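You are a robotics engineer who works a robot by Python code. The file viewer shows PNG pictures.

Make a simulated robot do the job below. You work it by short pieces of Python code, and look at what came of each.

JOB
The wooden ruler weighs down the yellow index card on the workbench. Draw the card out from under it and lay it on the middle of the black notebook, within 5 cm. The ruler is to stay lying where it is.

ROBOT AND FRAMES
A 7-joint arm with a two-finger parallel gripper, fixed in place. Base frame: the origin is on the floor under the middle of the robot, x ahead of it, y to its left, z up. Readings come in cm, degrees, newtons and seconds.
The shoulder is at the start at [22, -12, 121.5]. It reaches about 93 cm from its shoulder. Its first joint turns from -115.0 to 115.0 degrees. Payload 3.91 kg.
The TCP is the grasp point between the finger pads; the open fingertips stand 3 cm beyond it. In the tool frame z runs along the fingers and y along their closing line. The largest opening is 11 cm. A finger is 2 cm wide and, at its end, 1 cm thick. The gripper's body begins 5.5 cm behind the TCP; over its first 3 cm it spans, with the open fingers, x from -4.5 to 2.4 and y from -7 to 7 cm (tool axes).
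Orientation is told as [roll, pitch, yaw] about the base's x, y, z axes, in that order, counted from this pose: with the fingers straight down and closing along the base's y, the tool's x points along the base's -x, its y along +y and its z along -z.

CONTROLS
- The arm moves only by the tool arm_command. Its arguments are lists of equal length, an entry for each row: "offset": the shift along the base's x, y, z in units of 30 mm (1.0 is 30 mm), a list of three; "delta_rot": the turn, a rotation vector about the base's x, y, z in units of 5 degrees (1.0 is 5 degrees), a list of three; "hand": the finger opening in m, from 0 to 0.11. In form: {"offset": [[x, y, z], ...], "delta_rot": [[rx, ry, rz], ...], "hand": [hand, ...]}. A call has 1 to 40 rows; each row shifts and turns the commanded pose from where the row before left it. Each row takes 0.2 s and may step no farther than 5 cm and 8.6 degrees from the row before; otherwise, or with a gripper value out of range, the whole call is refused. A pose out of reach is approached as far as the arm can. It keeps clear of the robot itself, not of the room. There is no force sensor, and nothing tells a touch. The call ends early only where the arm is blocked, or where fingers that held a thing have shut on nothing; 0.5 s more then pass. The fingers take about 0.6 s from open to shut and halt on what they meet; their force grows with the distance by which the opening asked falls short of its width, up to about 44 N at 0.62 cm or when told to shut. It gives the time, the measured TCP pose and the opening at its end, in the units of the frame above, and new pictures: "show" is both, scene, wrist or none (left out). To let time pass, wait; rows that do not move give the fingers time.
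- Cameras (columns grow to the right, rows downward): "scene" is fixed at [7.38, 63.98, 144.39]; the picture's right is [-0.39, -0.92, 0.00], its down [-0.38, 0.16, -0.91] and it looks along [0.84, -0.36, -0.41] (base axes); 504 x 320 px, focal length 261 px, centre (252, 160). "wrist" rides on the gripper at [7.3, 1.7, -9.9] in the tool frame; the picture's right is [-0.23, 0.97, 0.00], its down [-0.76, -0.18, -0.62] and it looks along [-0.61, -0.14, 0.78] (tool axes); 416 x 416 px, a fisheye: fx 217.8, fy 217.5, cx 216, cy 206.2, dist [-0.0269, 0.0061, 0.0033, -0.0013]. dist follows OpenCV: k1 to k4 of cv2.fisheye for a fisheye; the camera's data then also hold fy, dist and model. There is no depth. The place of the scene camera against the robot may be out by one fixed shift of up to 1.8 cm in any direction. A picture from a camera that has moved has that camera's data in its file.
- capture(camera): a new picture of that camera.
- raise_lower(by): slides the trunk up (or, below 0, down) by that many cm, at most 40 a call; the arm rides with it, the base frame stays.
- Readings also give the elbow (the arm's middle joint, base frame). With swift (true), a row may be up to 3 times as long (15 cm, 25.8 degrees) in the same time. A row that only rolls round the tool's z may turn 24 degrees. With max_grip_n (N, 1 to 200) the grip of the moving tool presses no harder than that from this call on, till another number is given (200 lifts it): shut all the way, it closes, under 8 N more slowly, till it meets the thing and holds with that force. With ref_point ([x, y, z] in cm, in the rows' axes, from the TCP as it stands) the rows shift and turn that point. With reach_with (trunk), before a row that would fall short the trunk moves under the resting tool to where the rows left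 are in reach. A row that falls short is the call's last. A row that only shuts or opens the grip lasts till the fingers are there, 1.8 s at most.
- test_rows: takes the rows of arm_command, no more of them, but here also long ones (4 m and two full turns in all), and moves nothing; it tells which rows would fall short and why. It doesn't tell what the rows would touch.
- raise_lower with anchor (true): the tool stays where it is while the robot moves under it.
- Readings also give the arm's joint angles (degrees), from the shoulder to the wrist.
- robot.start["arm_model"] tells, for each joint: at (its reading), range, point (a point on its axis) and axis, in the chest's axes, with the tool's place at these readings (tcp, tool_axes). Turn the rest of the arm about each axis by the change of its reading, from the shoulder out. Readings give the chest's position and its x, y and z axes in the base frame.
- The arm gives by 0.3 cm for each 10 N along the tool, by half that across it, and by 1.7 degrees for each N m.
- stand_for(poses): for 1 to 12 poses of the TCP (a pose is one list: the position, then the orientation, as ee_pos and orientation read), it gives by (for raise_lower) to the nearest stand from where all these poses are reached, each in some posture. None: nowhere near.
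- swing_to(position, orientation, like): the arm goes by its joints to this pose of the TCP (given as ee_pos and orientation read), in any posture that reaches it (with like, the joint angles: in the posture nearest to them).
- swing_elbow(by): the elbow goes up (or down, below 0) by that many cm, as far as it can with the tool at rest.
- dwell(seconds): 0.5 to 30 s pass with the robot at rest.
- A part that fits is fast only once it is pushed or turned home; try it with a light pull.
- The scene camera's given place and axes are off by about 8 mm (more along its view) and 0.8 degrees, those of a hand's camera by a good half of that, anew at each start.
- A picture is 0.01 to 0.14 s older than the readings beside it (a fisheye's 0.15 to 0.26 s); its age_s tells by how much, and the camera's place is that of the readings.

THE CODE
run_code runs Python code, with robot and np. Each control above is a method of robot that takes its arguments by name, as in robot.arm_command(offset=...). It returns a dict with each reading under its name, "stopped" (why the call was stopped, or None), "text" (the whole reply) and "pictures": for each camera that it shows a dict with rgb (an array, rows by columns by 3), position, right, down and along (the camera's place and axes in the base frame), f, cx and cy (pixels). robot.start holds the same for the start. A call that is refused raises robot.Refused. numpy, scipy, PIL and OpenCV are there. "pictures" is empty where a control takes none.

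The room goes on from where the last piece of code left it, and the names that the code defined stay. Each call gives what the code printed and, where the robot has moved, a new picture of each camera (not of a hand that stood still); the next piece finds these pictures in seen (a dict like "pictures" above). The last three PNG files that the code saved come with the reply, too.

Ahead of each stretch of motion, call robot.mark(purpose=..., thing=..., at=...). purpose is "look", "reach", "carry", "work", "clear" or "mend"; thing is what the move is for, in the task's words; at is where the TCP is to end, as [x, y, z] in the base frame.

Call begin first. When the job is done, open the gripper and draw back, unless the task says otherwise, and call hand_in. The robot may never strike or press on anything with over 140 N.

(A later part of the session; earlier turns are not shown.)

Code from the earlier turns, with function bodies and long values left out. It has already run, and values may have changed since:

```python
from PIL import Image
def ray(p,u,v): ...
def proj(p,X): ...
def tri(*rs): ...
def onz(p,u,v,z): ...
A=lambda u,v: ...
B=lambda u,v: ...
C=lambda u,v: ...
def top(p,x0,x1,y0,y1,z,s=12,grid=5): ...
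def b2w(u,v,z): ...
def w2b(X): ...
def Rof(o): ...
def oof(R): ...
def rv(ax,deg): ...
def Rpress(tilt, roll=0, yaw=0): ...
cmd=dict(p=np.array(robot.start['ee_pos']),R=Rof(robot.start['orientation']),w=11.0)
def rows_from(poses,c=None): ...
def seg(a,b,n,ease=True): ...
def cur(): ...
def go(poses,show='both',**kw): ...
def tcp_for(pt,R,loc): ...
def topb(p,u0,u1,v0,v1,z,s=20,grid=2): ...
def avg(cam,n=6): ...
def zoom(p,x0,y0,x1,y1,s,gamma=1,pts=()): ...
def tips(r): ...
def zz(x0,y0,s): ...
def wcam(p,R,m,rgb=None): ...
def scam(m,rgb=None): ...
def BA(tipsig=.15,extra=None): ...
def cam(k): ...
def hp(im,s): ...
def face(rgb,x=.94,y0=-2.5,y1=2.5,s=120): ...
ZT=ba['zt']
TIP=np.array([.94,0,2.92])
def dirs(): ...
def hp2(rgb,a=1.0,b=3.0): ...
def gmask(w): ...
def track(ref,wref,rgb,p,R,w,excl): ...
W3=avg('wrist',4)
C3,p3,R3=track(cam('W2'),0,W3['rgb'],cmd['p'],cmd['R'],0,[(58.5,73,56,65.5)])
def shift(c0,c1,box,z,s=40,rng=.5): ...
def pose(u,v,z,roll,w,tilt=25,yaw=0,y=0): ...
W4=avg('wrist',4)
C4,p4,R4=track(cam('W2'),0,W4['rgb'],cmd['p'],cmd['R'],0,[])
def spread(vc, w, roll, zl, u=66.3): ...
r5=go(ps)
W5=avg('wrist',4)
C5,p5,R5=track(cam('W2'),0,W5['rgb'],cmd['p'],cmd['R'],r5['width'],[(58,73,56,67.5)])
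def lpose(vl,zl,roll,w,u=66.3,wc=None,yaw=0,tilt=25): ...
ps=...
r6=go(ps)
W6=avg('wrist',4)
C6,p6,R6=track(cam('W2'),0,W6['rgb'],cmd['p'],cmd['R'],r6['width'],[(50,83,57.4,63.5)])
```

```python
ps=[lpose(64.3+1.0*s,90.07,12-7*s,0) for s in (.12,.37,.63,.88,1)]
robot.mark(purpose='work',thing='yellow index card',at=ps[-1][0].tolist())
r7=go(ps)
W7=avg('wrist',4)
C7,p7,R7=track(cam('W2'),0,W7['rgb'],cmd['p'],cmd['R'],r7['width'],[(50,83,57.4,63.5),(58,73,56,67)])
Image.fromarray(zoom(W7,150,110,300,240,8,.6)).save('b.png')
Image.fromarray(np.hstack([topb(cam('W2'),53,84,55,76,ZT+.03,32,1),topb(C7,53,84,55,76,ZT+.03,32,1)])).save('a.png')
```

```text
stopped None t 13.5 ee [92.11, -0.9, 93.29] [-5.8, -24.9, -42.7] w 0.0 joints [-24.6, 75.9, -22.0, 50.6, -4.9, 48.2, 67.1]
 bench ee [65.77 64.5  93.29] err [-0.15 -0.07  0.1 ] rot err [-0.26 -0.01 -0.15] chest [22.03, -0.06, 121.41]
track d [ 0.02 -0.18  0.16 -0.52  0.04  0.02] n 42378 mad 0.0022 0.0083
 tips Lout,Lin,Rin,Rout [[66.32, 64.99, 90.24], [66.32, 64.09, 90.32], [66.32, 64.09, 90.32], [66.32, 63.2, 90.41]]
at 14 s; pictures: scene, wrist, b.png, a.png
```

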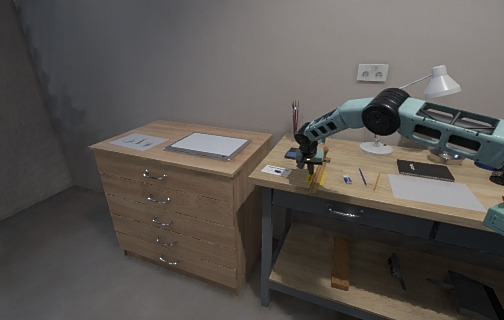

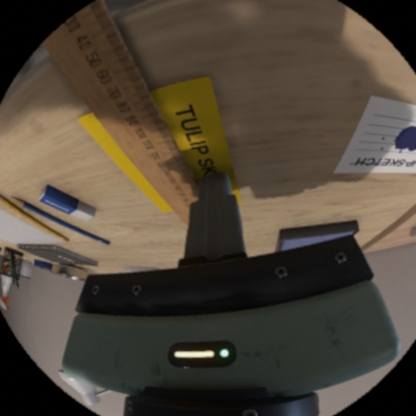

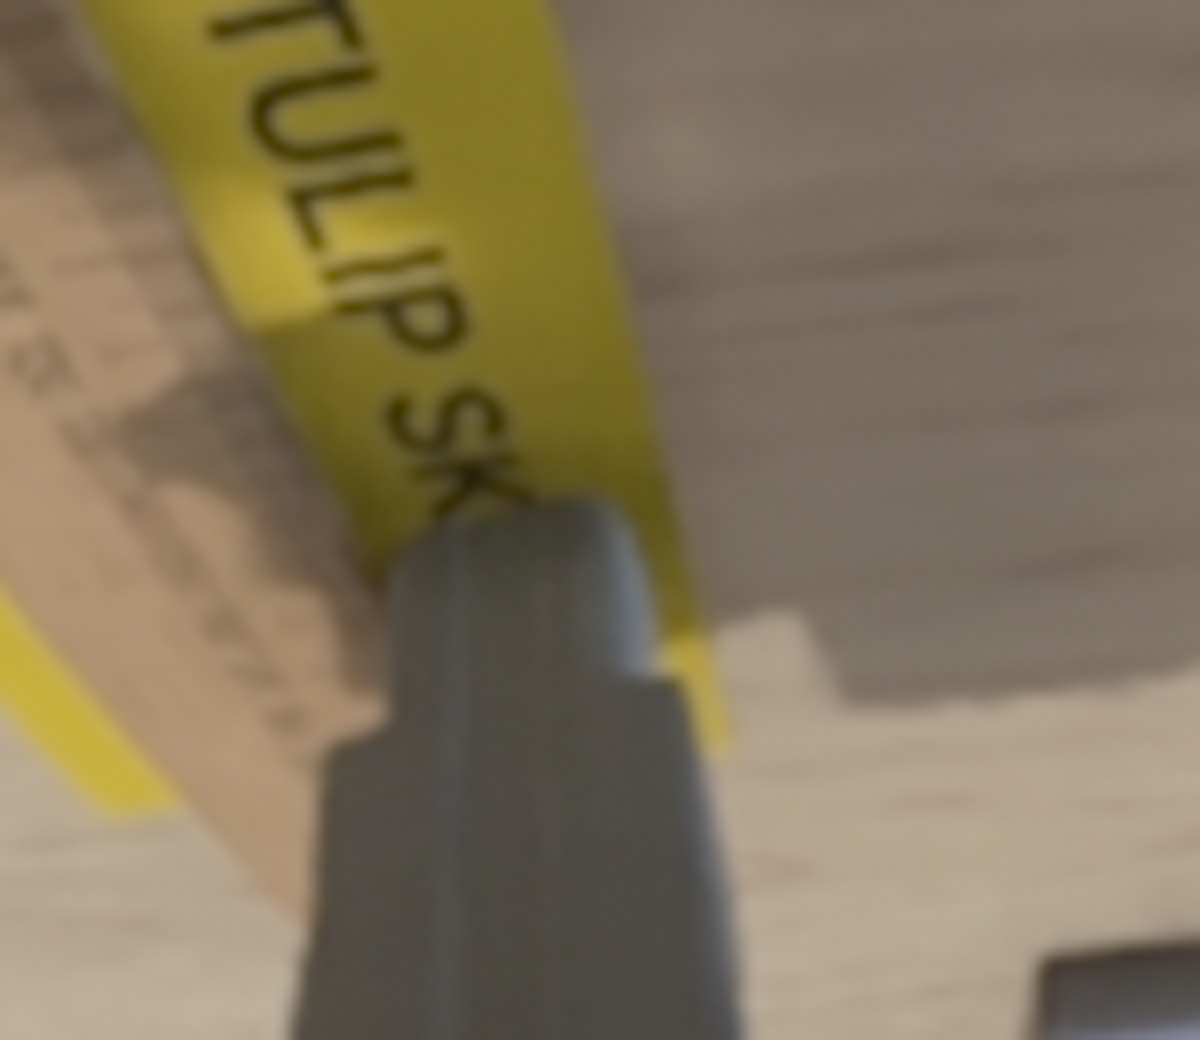

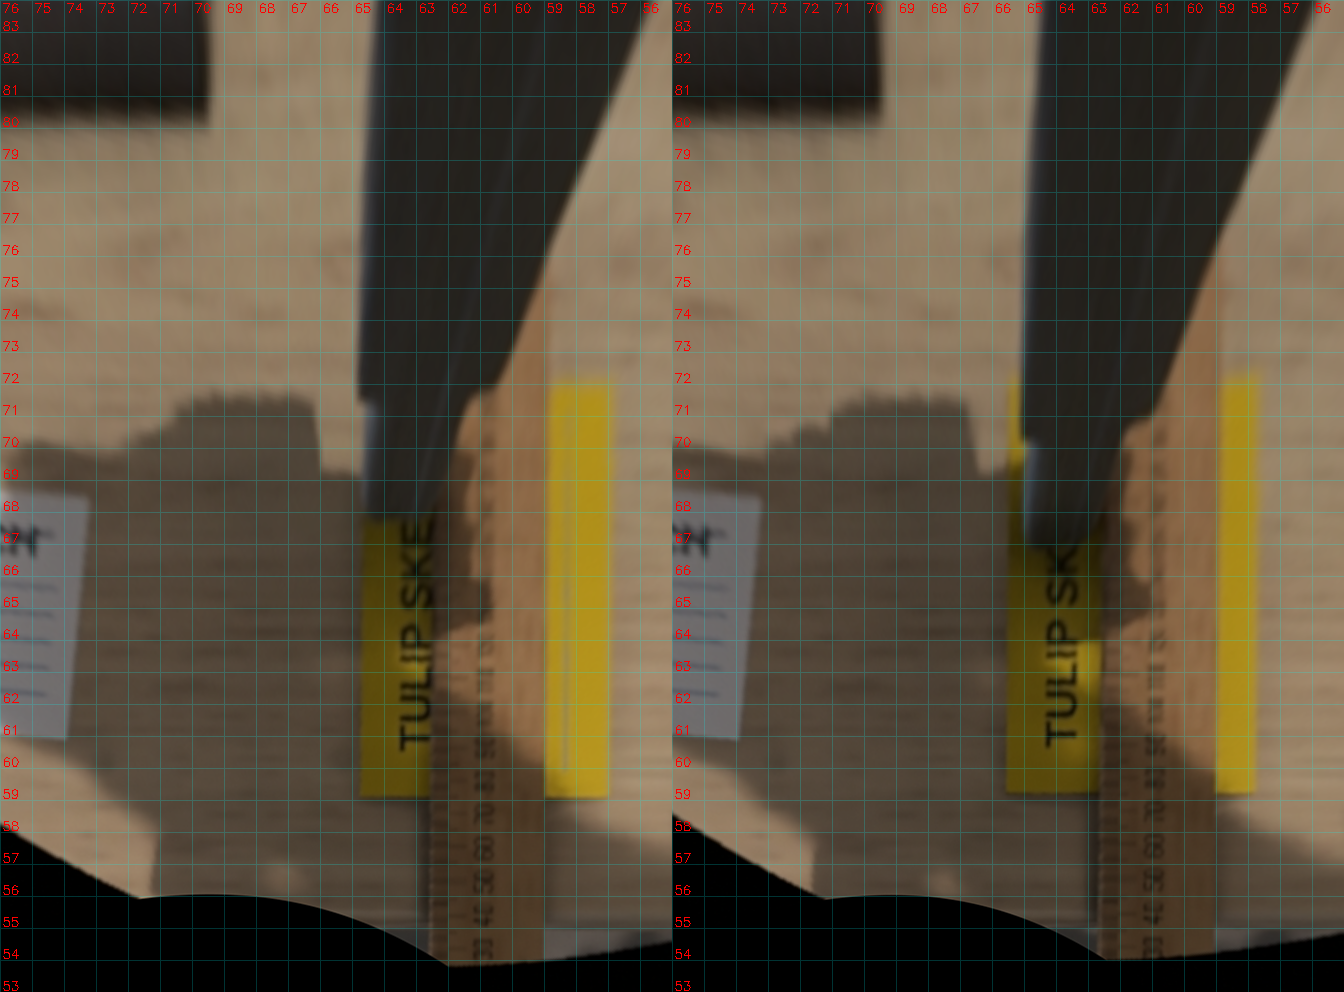

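```python
rollw=lambda w: float(np.interp(w,[1.3,2,3,4,7],[1.3,.9,.7,.65,.65]))
q=pose(66.3,64.35,90.12,2.8,0)
ps=[(q[0],q[1],1.3)]
ws=[1.3,1.8,2.3,2.8,3.3]
for i,w in enumerate(ws): ps.append(lpose(64.8+w,90.08,rollw(w),w,wc=ws[min(i+1,len(ws)-1)]))
robot.mark(purpose='work',thing='yellow index card',at=ps[-1][0].tolist())
r8=go(ps)
W8=avg('wrist',4)
C8,p8,R8=track(cam('W2'),0,W8['rgb'],cmd['p'],cmd['R'],r8['width'],[(50,83,57.4,63.5),(58,73,56,69.5)])
Image.fromarray(zoom(W8,150,110,300,240,8,.6)).save('b.png')
Image.fromarray(np.hstack([topb(cam('W2'),53,84,55,76,ZT+.03,32,1),topb(C8,53,84,55,76,ZT+.03,32,1)])).save('a.png')
```

```text
stopped None t 15.0 ee [92.89, -0.34, 93.36] [-1.7, -25.4, -44.3] w 3.35 joints [-24.6, 75.1, -21.5, 52.1, -4.1, 44.1, 67.9]
 bench ee [65.92 65.44 93.36] err [ 0.01 -0.04  0.2 ] rot err [-0.85 -0.41 -0.02] chest [22.02, -0.06, 121.42]
track d [ 0.09 -0.44  0.29 -0.55 -0.24  0.03] n 34427 mad 0.002 0.009
 tips Lout,Lin,Rin,Rout [[66.4, 67.55, 90.35], [66.4, 66.65, 90.37], [66.4, 63.3, 90.44], [66.4, 62.4, 90.46]]
at 15 s; pictures: scene, wrist, b.png, a.png
```

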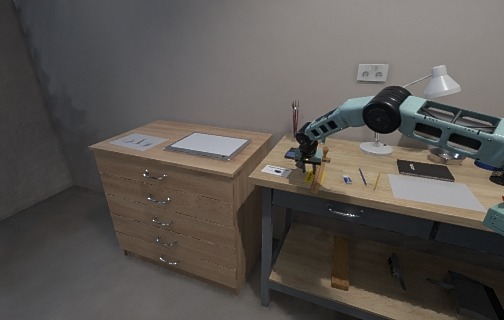

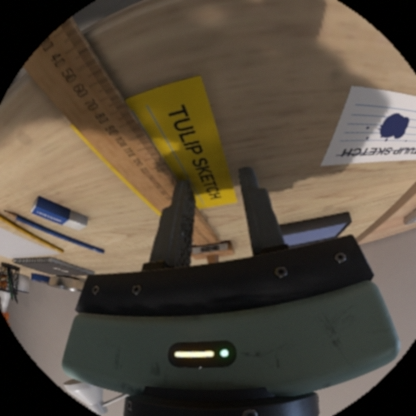

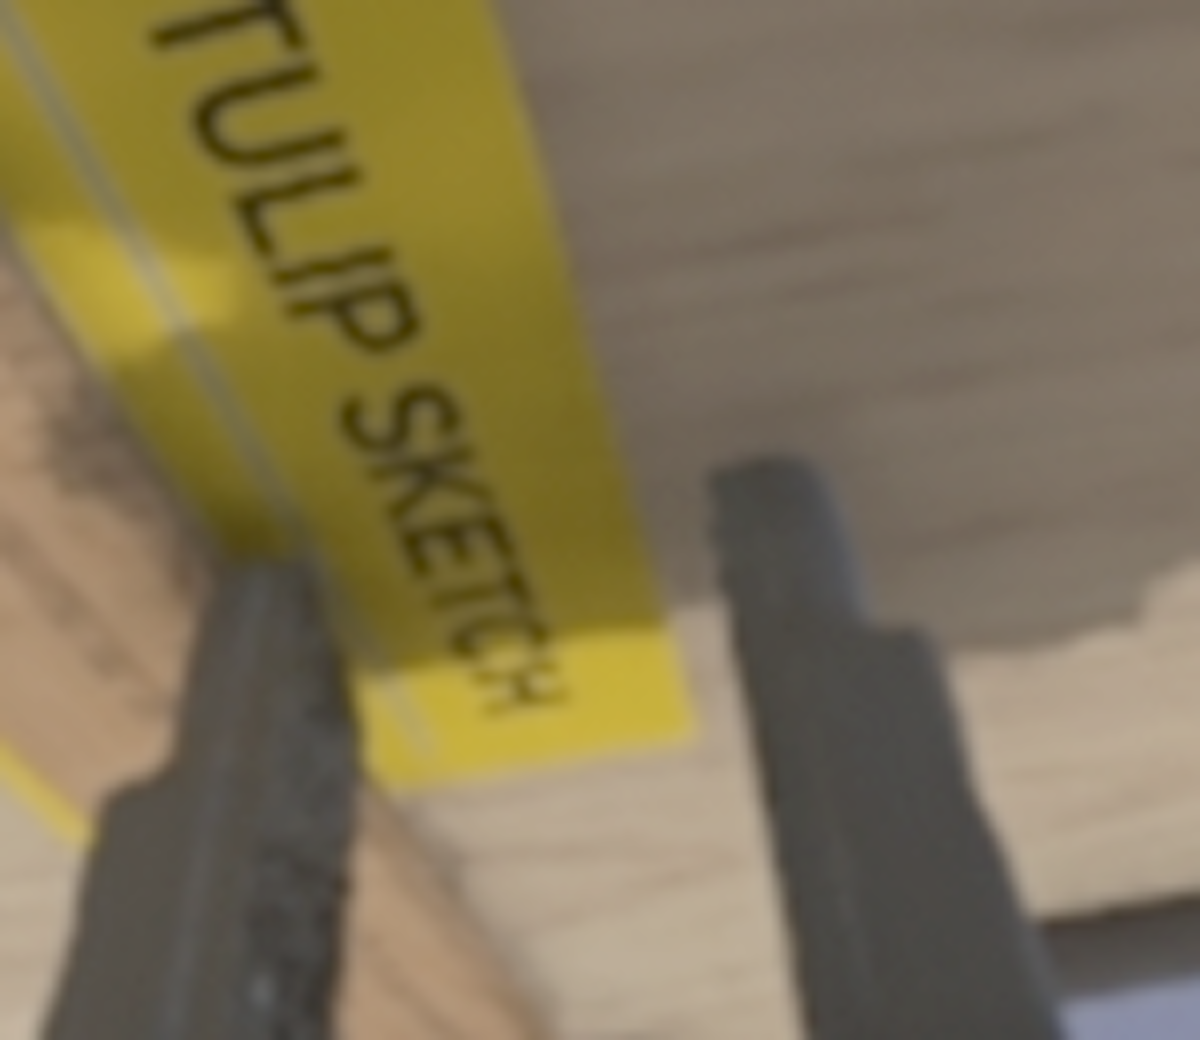

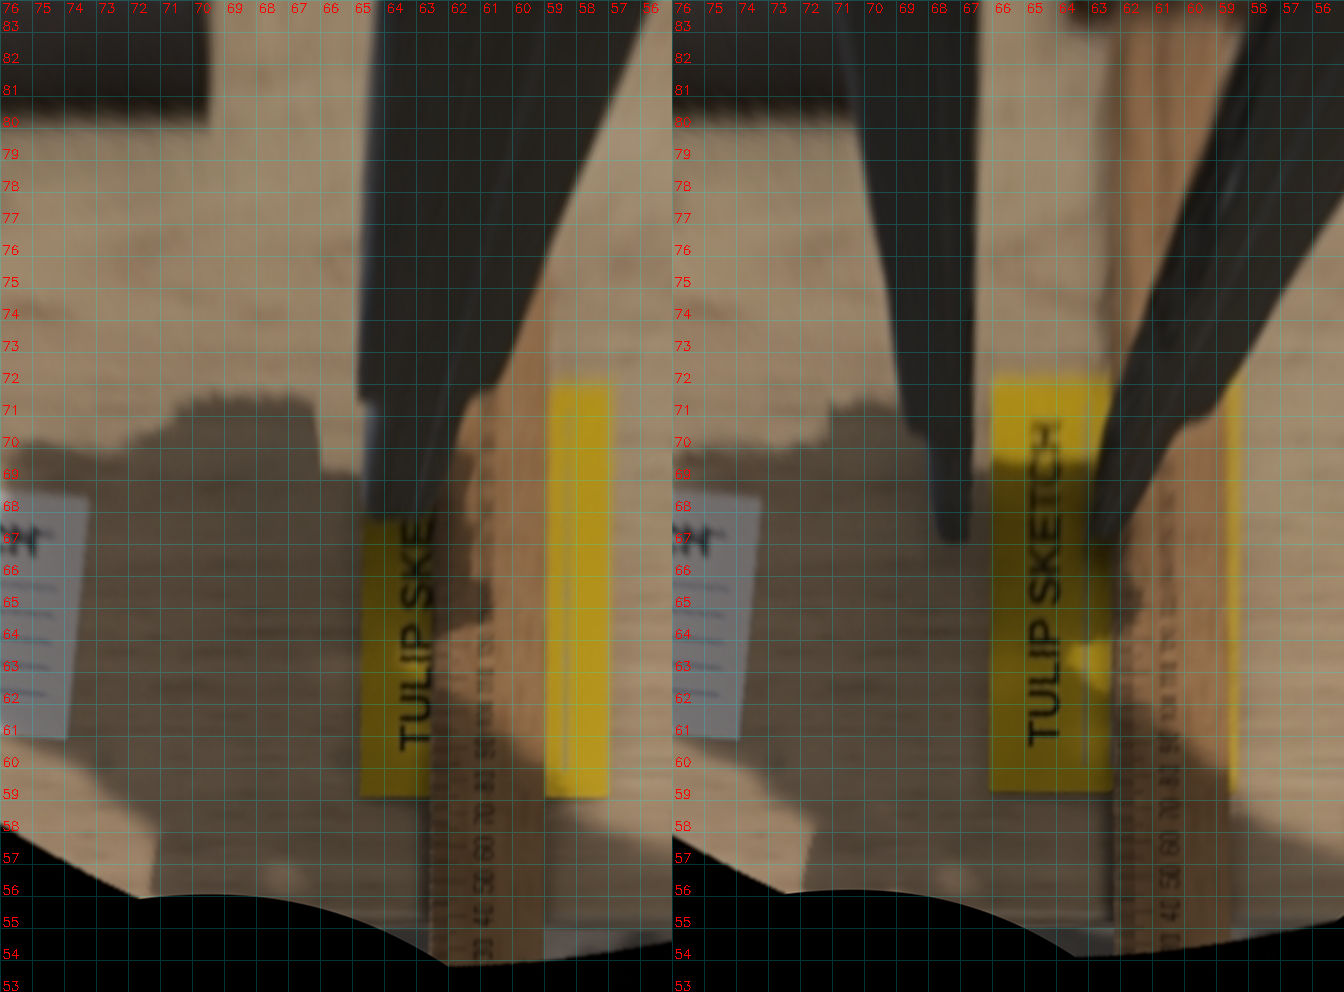

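```python
ps=[lpose(68.1,90.8,.8,3.3),pose(66.3,65.3,91.1,1,0),lpose(65.8,91.1,1,0),lpose(65.7,91.0,1,0),lpose(65.7,90.75,1,0),lpose(65.7,90.4,1,0),lpose(65.7,90.08,1,0)]
robot.mark(purpose='mend',thing='yellow index card',at=ps[-1][0].tolist())
r9=go(ps,show='none')
W9=avg('wrist',3)
C9,p9,R9=track(cam('W2'),0,W9['rgb'],cmd['p'],cmd['R'],r9['width'],[(50,83,57.4,63.5),(58,73,56,67)])
Image.fromarray(zoom(W9,150,110,300,240,8,.6)).save('b.png')
Image.fromarray(np.hstack([topb(C8,53,84,55,76,ZT+.03,32,1),topb(C9,53,84,55,76,ZT+.03,32,1)])).save('a.png')
```

```text
stopped None t 16.7 ee [92.26, -0.77, 93.48] [-1.0, -25.2, -44.6] w 0.0 joints [-24.8, 73.7, -21.5, 55.7, -3.9, 41.6, 67.8]
 bench ee [65.78 64.69 93.48] err [-0.14 -0.06  0.34] rot err [ 0.1  -0.2  -0.02] chest [22.04, -0.05, 121.42]
track d [-0.02 -0.11  0.29  0.23 -0.1   0.08] n 42642 mad 0.002 0.0085
 tips Lout,Lin,Rin,Rout [[66.28, 65.51, 90.38], [66.29, 64.61, 90.39], [66.29, 64.61, 90.39], [66.29, 63.71, 90.4]]
at 17 s; pictures: scene, wrist, b.png, a.png
```

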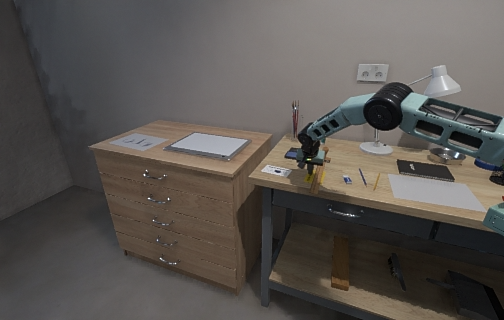

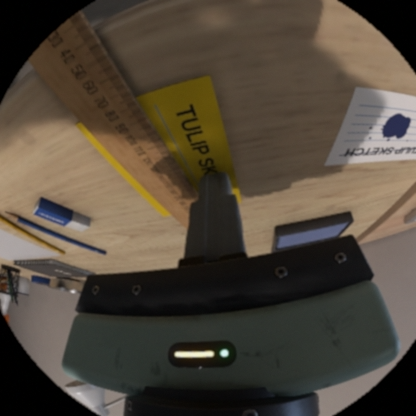

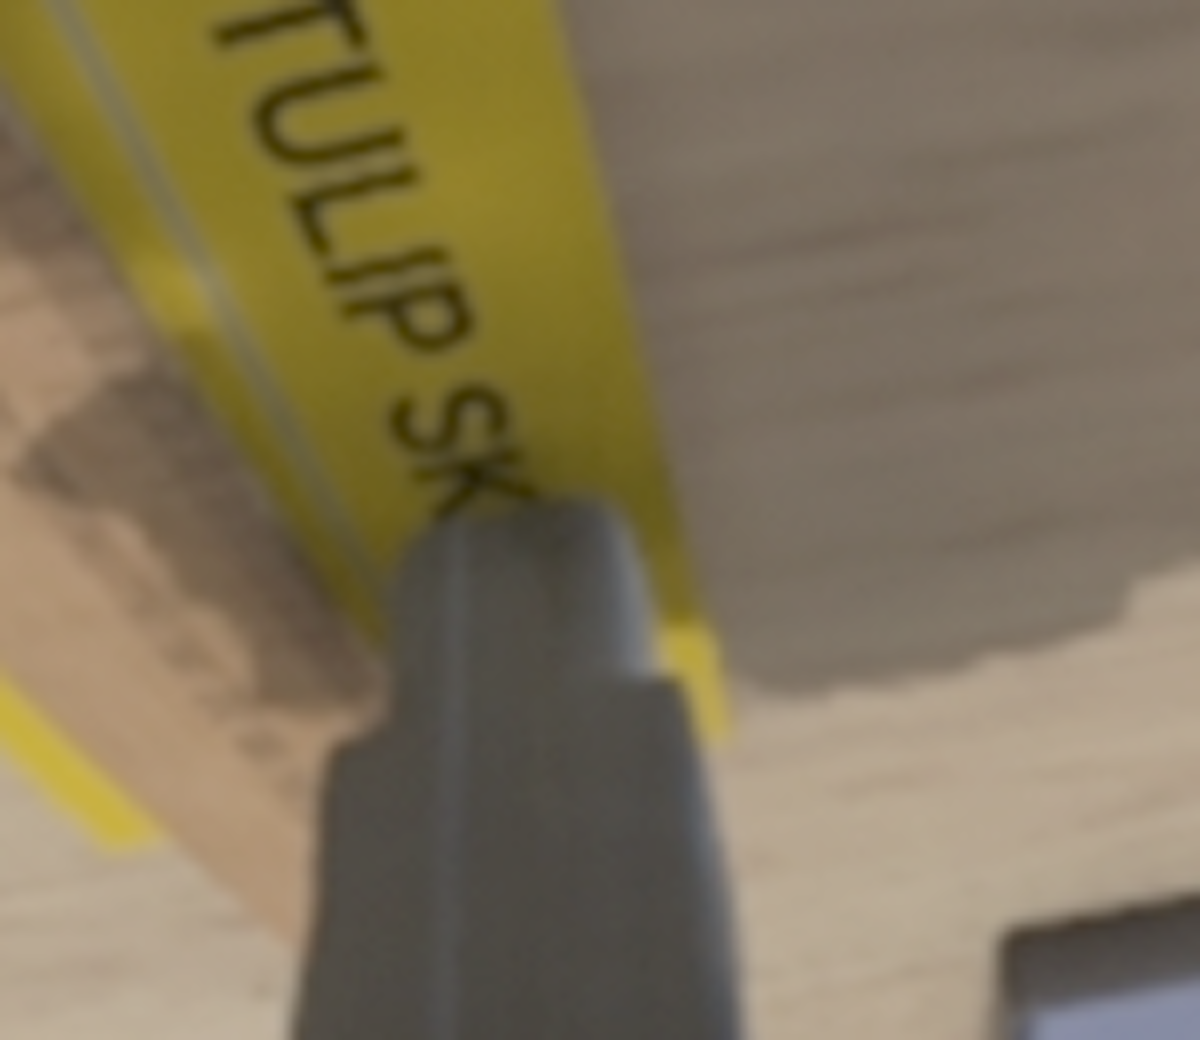

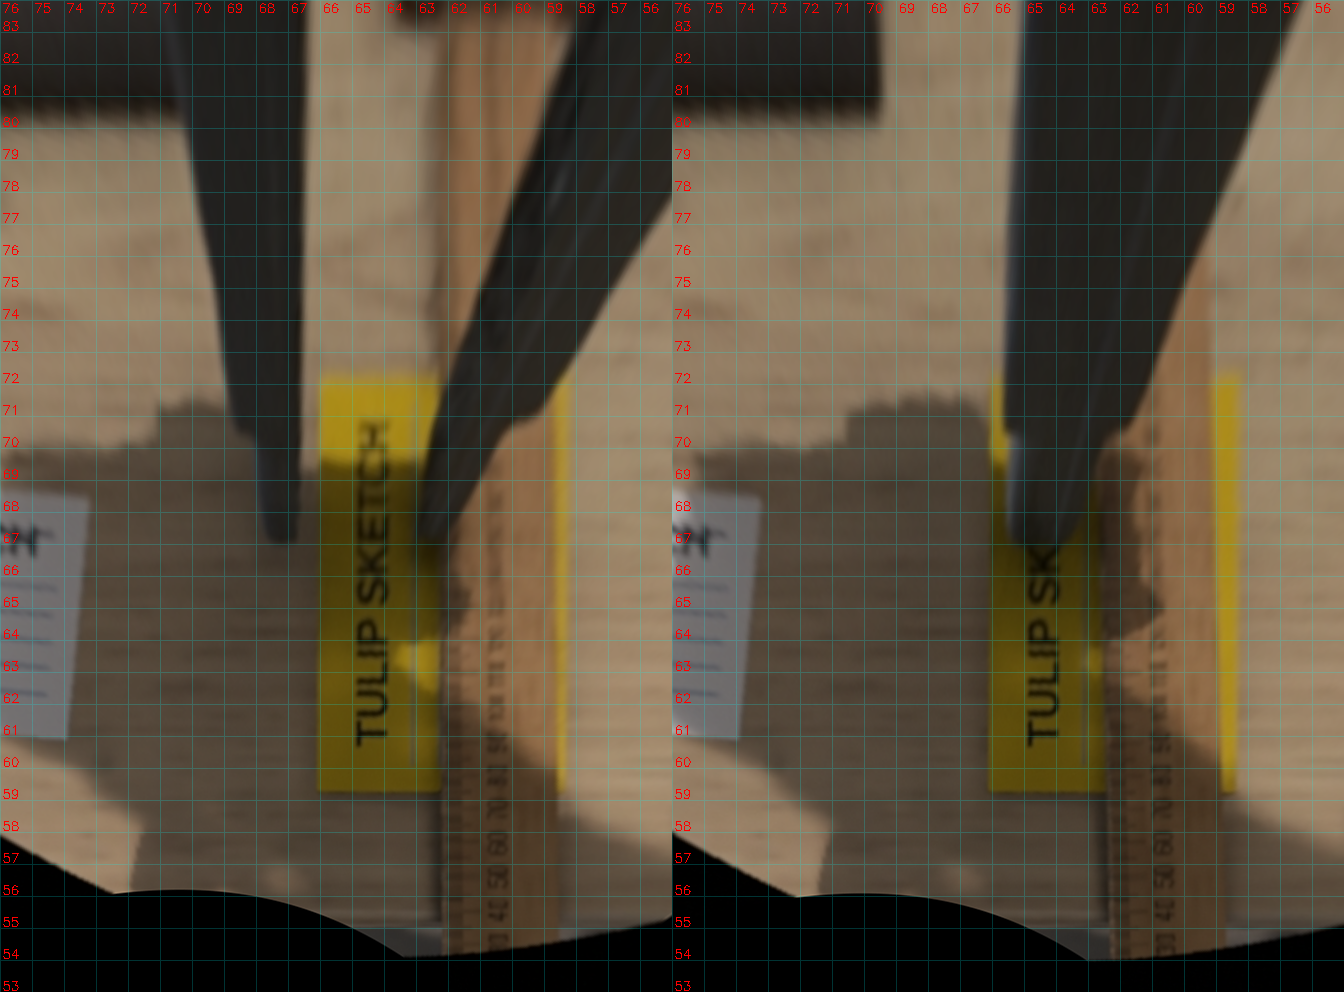

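```python
r=robot.dwell(seconds=0.5); print(r['text'])
W9b=avg('wrist',3)
ex=[(50,83,57.4,63.5),(58,73,56,67)]
C9,p9,R9=track(cam('W2'),0,W9b['rgb'],cmd['p'],cmd['R'],0,ex)
for n,Wk,pk,Rk,w in [(3,W3,p3,R3,0),(4,W4,p4,R4,0),(5,W5,p5,R5,2),(6,W6,p6,R6,0),(7,W7,p7,R7,0),(8,W8,p8,R8,3.35),(9,W9,p9,R9,0)]:
    print(n); track(C9,0,Wk['rgb'],pk,Rk,w,ex)
```

```text
clock: 17.2
ee_pos: [92.27, -0.76, 93.47]
orientation: [-1.1, -25.2, -44.6]
width: 0.0
joint angles: [-24.8, 73.7, -21.5, 55.5, -4.0, 41.7, 67.8]
elbow: [56.64, 2.66, 128.88]
trunk travel left (down, up): [-79.0, 20.0]
chest position: [22.03, -0.06, 121.41]
chest axes: [[1.0, 0.0, -0.001], [0.0, 1.0, 0.0002], [0.001, -0.0002, 1.0]]
track d [-0.02 -0.11  0.21  0.23 -0.18  0.09] n 42642 mad 0.0019 0.0085
 tips Lout,Lin,Rin,Rout [[66.29, 65.51, 90.3], [66.29, 64.61, 90.31], [66.29, 64.61, 90.31], [66.29, 63.71, 90.32]]
3
track d [-0.    0.    0.   -0.   -0.02  0.01] n 43387 mad 0.0019 0.0081
 tips Lout,Lin,Rin,Rout [[66.28, 64.66, 90.28], [66.28, 63.76, 90.32], [66.28, 63.76, 90.32], [66.28, 62.86, 90.36]]
4
track d [-0.   -0.01  0.01  0.02  0.05  0.04] n 44080 mad 0.002 0.0082
 tips Lout,Lin,Rin,Rout [[66.26, 64.83, 90.3], [66.26, 63.93, 90.32], [66.26, 63.93, 90.32], [66.26, 63.03, 90.34]]
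5
track d [ 0.   -0.   -0.    0.01 -0.04  0.02] n 43837 mad 0.0016 0.0082
 tips Lout,Lin,Rin,Rout [[66.25, 66.25, 90.25], [66.25, 65.35, 90.27], [66.24, 63.35, 90.31], [66.24, 62.45, 90.33]]
6
track d [ 0.   -0.    0.    0.01  0.01  0.04] n 40666 mad 0.0023 0.0079
 tips Lout,Lin,Rin,Rout [[66.23, 64.11, 90.3], [66.24, 63.23, 90.49], [66.24, 63.23, 90.49], [66.24, 62.35, 90.67]]
7
track d [ 0.    0.   -0.    0.01 -0.02  0.01] n 43553 mad 0.0022 0.0081
 tips Lout,Lin,Rin,Rout [[66.32, 64.99, 90.23], [66.32, 64.09, 90.32], [66.32, 64.09, 90.32], [66.32, 63.2, 90.41]]
8
track d [-0.   -0.    0.    0.01 -0.03  0.02] n 42469 mad 0.0019 0.0082
 tips Lout,Lin,Rin,Rout [[66.4, 67.55, 90.35], [66.4, 66.65, 90.37], [66.4, 63.3, 90.44], [66.41, 62.4, 90.46]]
9
track d [ 0.   -0.01  0.08  0.03  0.08  0.02] n 45250 mad 0.0016 0.0082
 tips Lout,Lin,Rin,Rout [[66.28, 65.5, 90.38], [66.29, 64.6, 90.39], [66.29, 64.6, 90.39], [66.29, 63.7, 90.4]]
at 17 s; pictures: scene, wrist
```

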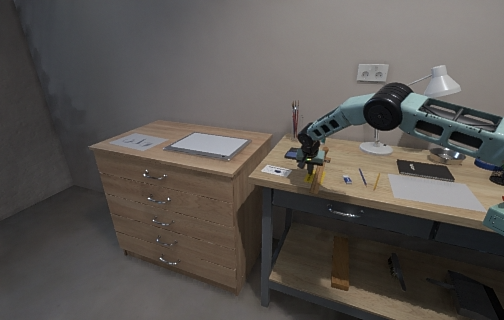

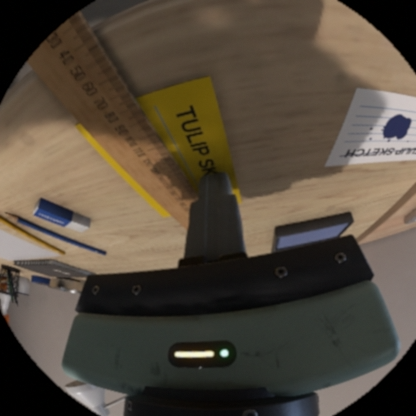

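```python
def ipose(vr,w,roll,z=90.1,wc=None,u=66.3):
    q=pose(u,vr+w,z,roll,w,y=w/2); return (q[0],q[1],w if wc is None else wc)
rollw=lambda w: float(np.interp(w,[1.3,2,3,6.5],[2.2,1.8,1.65,1.5]))
ps=[ipose(64.7,0,2.2),ipose(64.72,0,2.2),ipose(64.1,1.3,2.2)]
for w in [1.7,2.1,2.5,2.9]: ps.append(ipose(64.05,w,rollw(w)))
robot.mark(purpose='work',thing='yellow index card',at=ps[-1][0].tolist())
def look(ex,save=True):
    r=robot.dwell(seconds=.5); Wn=avg('wrist',3)
    C,p,R=track(C9,0,Wn['rgb'],cmd['p'],cmd['R'],r['width'],ex)
    if save:
        Image.fromarray(zoom(Wn,130,100,310,250,7,.6)).save('b.png')
        Image.fromarray(np.hstack([topb(cam('W1'),50,84,55,76,ZT+.03,32,1),topb(C,50,84,55,76,ZT+.03,32,1)])).save('a.png')
    return C,p,R
r10=go(ps,show='none')
C10,p10,R10=look([(50,83,57.4,63.5),(58,73,56,69.5)])
```

```text
stopped None t 19.4 ee [92.84, -0.2, 93.23] [-2.2, -25.3, -44.0] w 2.95 joints [-24.6, 75.6, -21.6, 51.2, -4.0, 45.2, 67.9]
 bench ee [65.79 65.51 93.23] err [-0.13 -0.08  0.05] rot err [-0.32 -0.32  0.07] chest [22.03, -0.06, 121.41]
track d [-0.04 -0.17  0.09 -0.18 -0.12 -0.  ] n 37556 mad 0.0024 0.0087
 tips Lout,Lin,Rin,Rout [[66.27, 67.69, 90.15], [66.27, 66.79, 90.18], [66.27, 63.85, 90.28], [66.27, 62.95, 90.31]]
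at 20 s; pictures: scene, wrist, b.png, a.png
```

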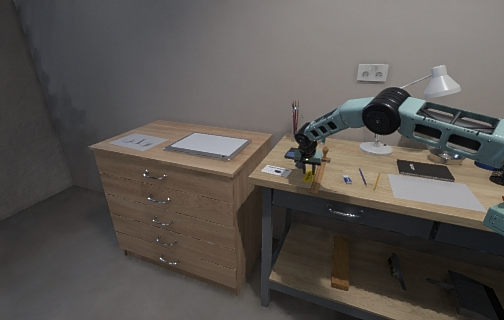

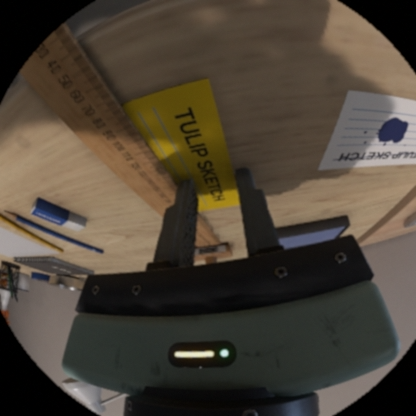

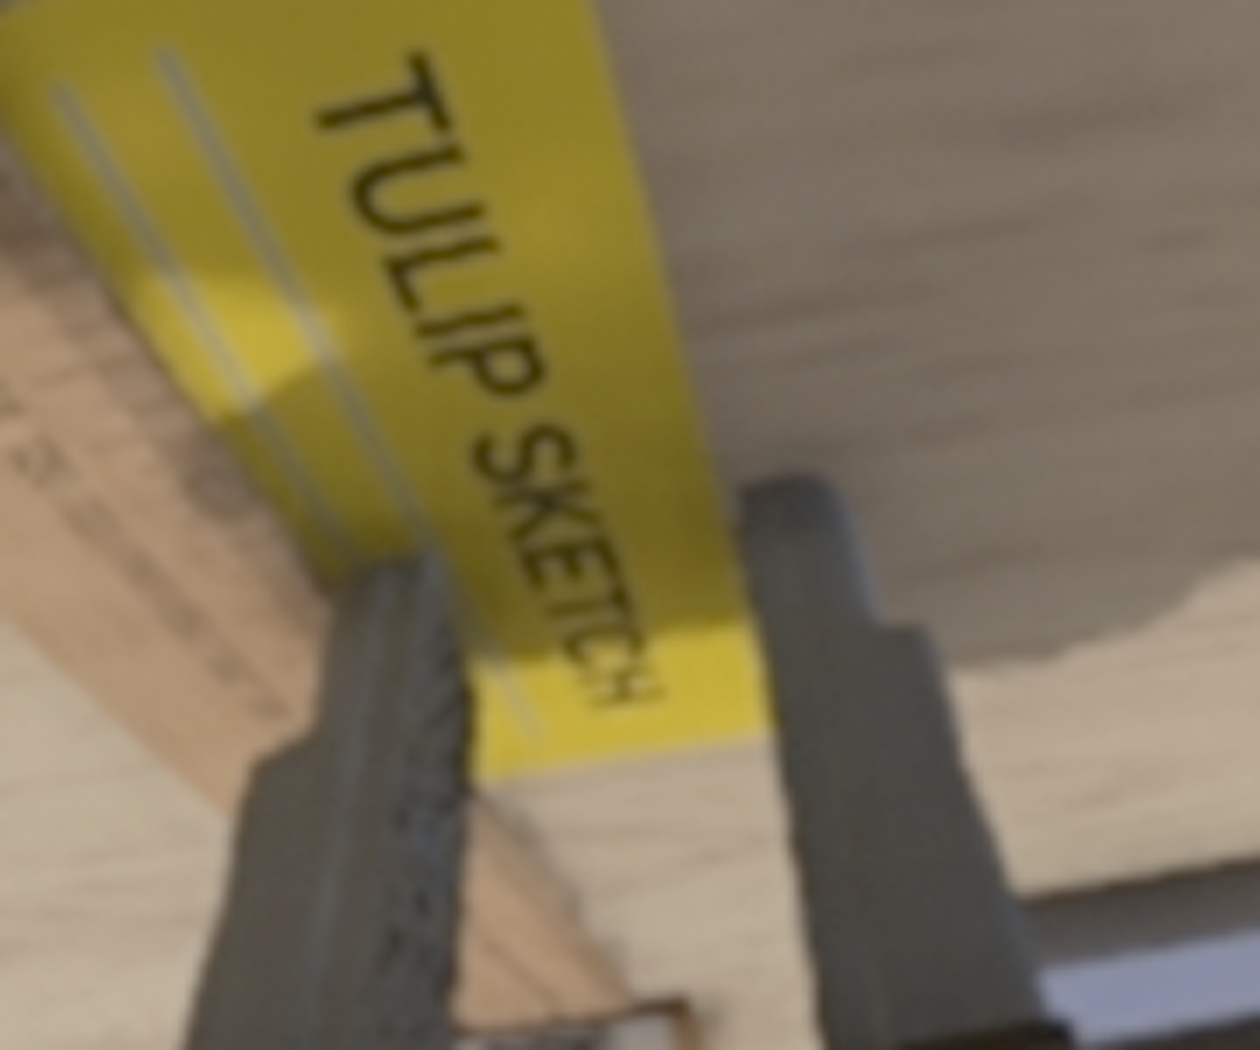

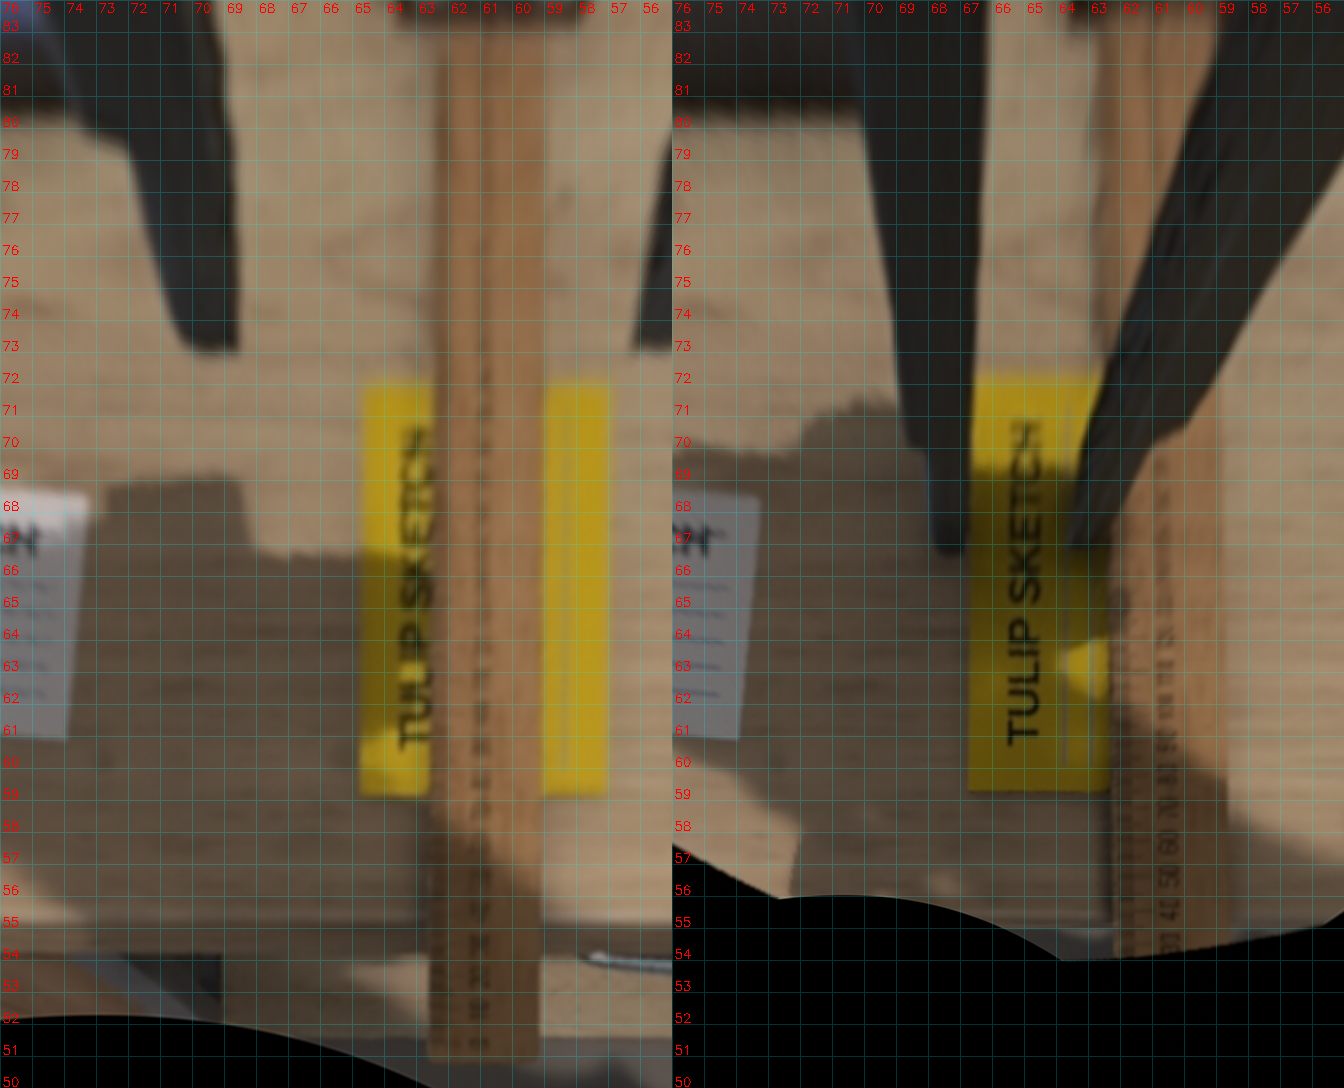

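```python
ex=[(50,83,57.4,63.5),(58,73,56,69.5)]
rng=np.random.default_rng(0)
for e in [[],[(50,83,72,90)],[(50,83,63,73)],[(50,60,20,90)],[(68,83,20,90)],[(50,83,20,47)]]:
    print(e); track(C9,0,C10['rgb'],p10+[0,0,.1],R10,2.95,ex+e)
a=hp(topb(C9,54,80,44,82,ZT,25,0),25);b=hp(topb(C10,54,80,44,82,ZT,25,0),25)
Image.fromarray(np.clip(128+1500*np.stack([a,b,b],-1),0,255).astype(np.uint8)).save('a.png')
Image.fromarray(zoom(C10,95,55,235,135,9,.6)).save('b.png')
Image.fromarray(np.vstack([face(C9['rgb'],y0=-5,y1=5),face(C10['rgb'],y0=-5,y1=5)])).save('c.png')
```

```text
[]
track d [ 0.   0.  -0.1  0.   0.   0. ] n 37793 mad 0.0024 0.0086
 tips Lout,Lin,Rin,Rout [[66.27, 67.69, 90.15], [66.27, 66.79, 90.18], [66.27, 63.85, 90.28], [66.27, 62.95, 90.31]]
[(50, 83, 72, 90)]
track d [-0.   -0.01 -0.1   0.05  0.03  0.05] n 22789 mad 0.002 0.0068
 tips Lout,Lin,Rin,Rout [[66.27, 67.68, 90.16], [66.27, 66.79, 90.19], [66.27, 63.84, 90.28], [66.27, 62.94, 90.31]]
[(50, 83, 63, 73)]
track d [ 0.    0.   -0.1   0.   -0.01  0.  ] n 19712 mad 0.0024 0.0112
 tips Lout,Lin,Rin,Rout [[66.28, 67.7, 90.15], [66.28, 66.8, 90.18], [66.28, 63.85, 90.27], [66.28, 62.95, 90.3]]
[(50, 60, 20, 90)]
track d [ 0.    0.01 -0.1   0.   -0.02 -0.01] n 21859 mad 0.0022 0.0112
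 tips Lout,Lin,Rin,Rout [[66.28, 67.7, 90.15], [66.28, 66.8, 90.18], [66.27, 63.85, 90.27], [66.27, 62.95, 90.3]]
[(68, 83, 20, 90)]
track d [-0.    0.   -0.1  -0.01  0.01 -0.01] n 30102 mad 0.0025 0.008
 tips Lout,Lin,Rin,Rout [[66.27, 67.69, 90.15], [66.27, 66.8, 90.18], [66.27, 63.85, 90.28], [66.27, 62.95, 90.31]]
[(50, 83, 20, 47)]
track d [-0.    0.   -0.1  -0.01 -0.01 -0.01] n 37220 mad 0.0024 0.0086
 tips Lout,Lin,Rin,Rout [[66.27, 67.69, 90.16], [66.27, 66.79, 90.18], [66.27, 63.85, 90.28], [66.27, 62.95, 90.31]]
at 20 s; pictures: a.png, b.png, c.png
```

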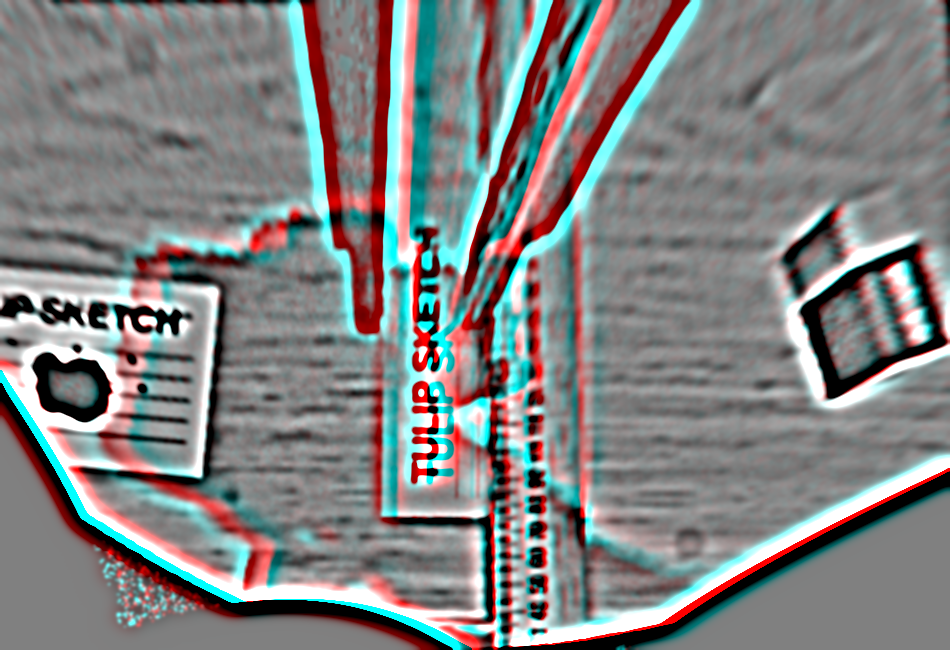

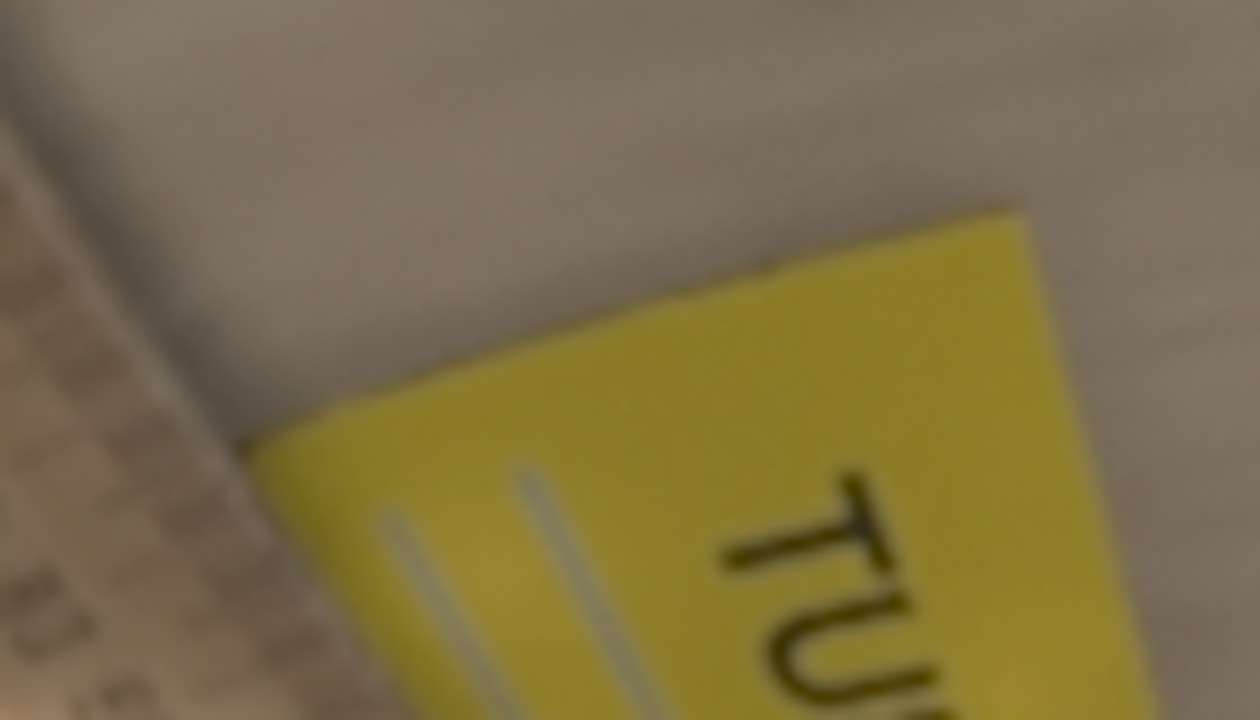

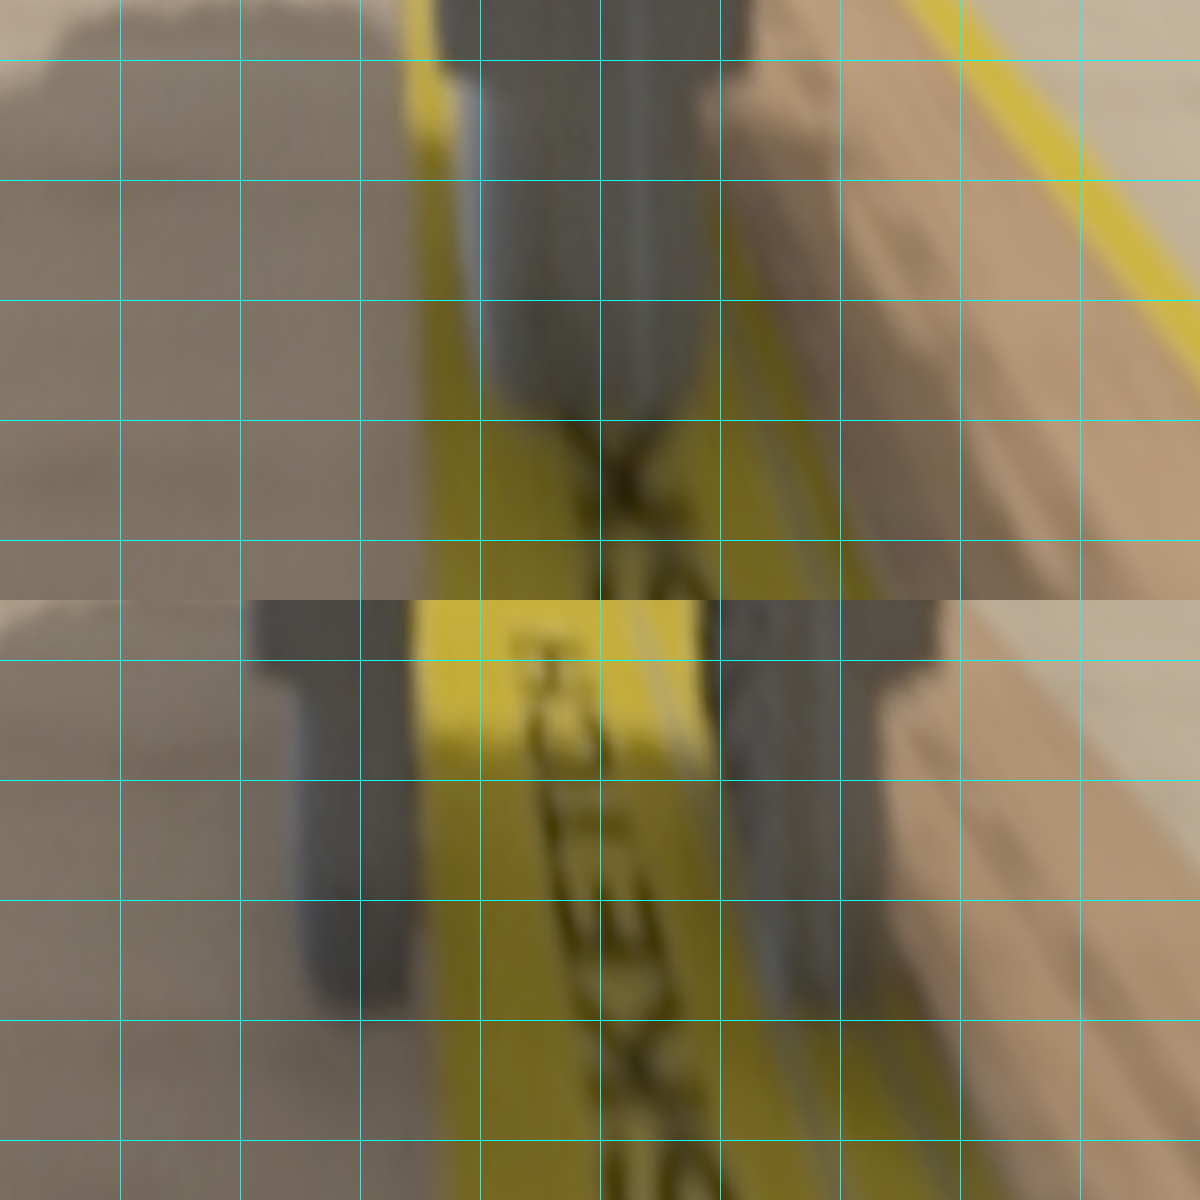

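```python
ps=[ipose(64.1,2.9,2.1,90.8),ipose(64.8,1.3,2.1,91.0),ipose(64.3,1.3,2.1,91.0),ipose(64.12,1.3,2.1,90.8),ipose(64.12,1.3,2.1,90.4),ipose(64.12,1.3,2.1,90.0),ipose(64.12,1.3,2.1,89.8)]
robot.mark(purpose='mend',thing='yellow index card',at=ps[-1][0].tolist())
go(ps,show='none')
ps=[ipose(64.22,w,2.1,89.8) for w in (1.9,2.5,3.1)]
robot.mark(purpose='work',thing='yellow index card',at=ps[-1][0].tolist())
r11=go(ps,show='wrist')
track(C9,0,r11['pictures']['wrist']['rgb'],cmd['p'],cmd['R'],r11['width'],ex)
C11,p11,R11=look(ex)
```

```text
stopped None t 21.5 ee [92.24, -0.6, 93.17] [-2.3, -25.3, -44.1] w 1.31 joints [-24.8, 74.5, -21.8, 53.8, -4.1, 43.6, 67.8]
 bench ee [65.65 64.8  93.17] err [-0.27 -0.08  0.3 ] rot err [ 0.02 -0.32 -0.07] chest [22.01, -0.06, 121.44]
stopped None t 22.5 ee [92.97, 0.09, 93.41] [-2.8, -25.2, -44.0] w 3.1 joints [-24.5, 76.4, -21.7, 49.1, -4.0, 46.9, 67.8]
 bench ee [65.68 65.8  93.41] err [-0.24 -0.08  0.51] rot err [-0.43 -0.23 -0.18] chest [22.0, -0.07, 121.42]
track d [ 0.02 -0.41  0.53 -0.12 -0.17 -0.02] n 37090 mad 0.0029 0.0087
 tips Lout,Lin,Rin,Rout [[66.33, 67.81, 90.29], [66.33, 66.91, 90.33], [66.32, 63.81, 90.45], [66.32, 62.91, 90.48]]
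track d [-0.   -0.15  0.51 -0.18 -0.2   0.  ] n 37090 mad 0.0027 0.0087
 tips Lout,Lin,Rin,Rout [[66.31, 68.06, 90.27], [66.31, 67.16, 90.31], [66.31, 64.06, 90.43], [66.31, 63.16, 90.47]]
at 23 s; pictures: scene, wrist, b.png, a.png
```

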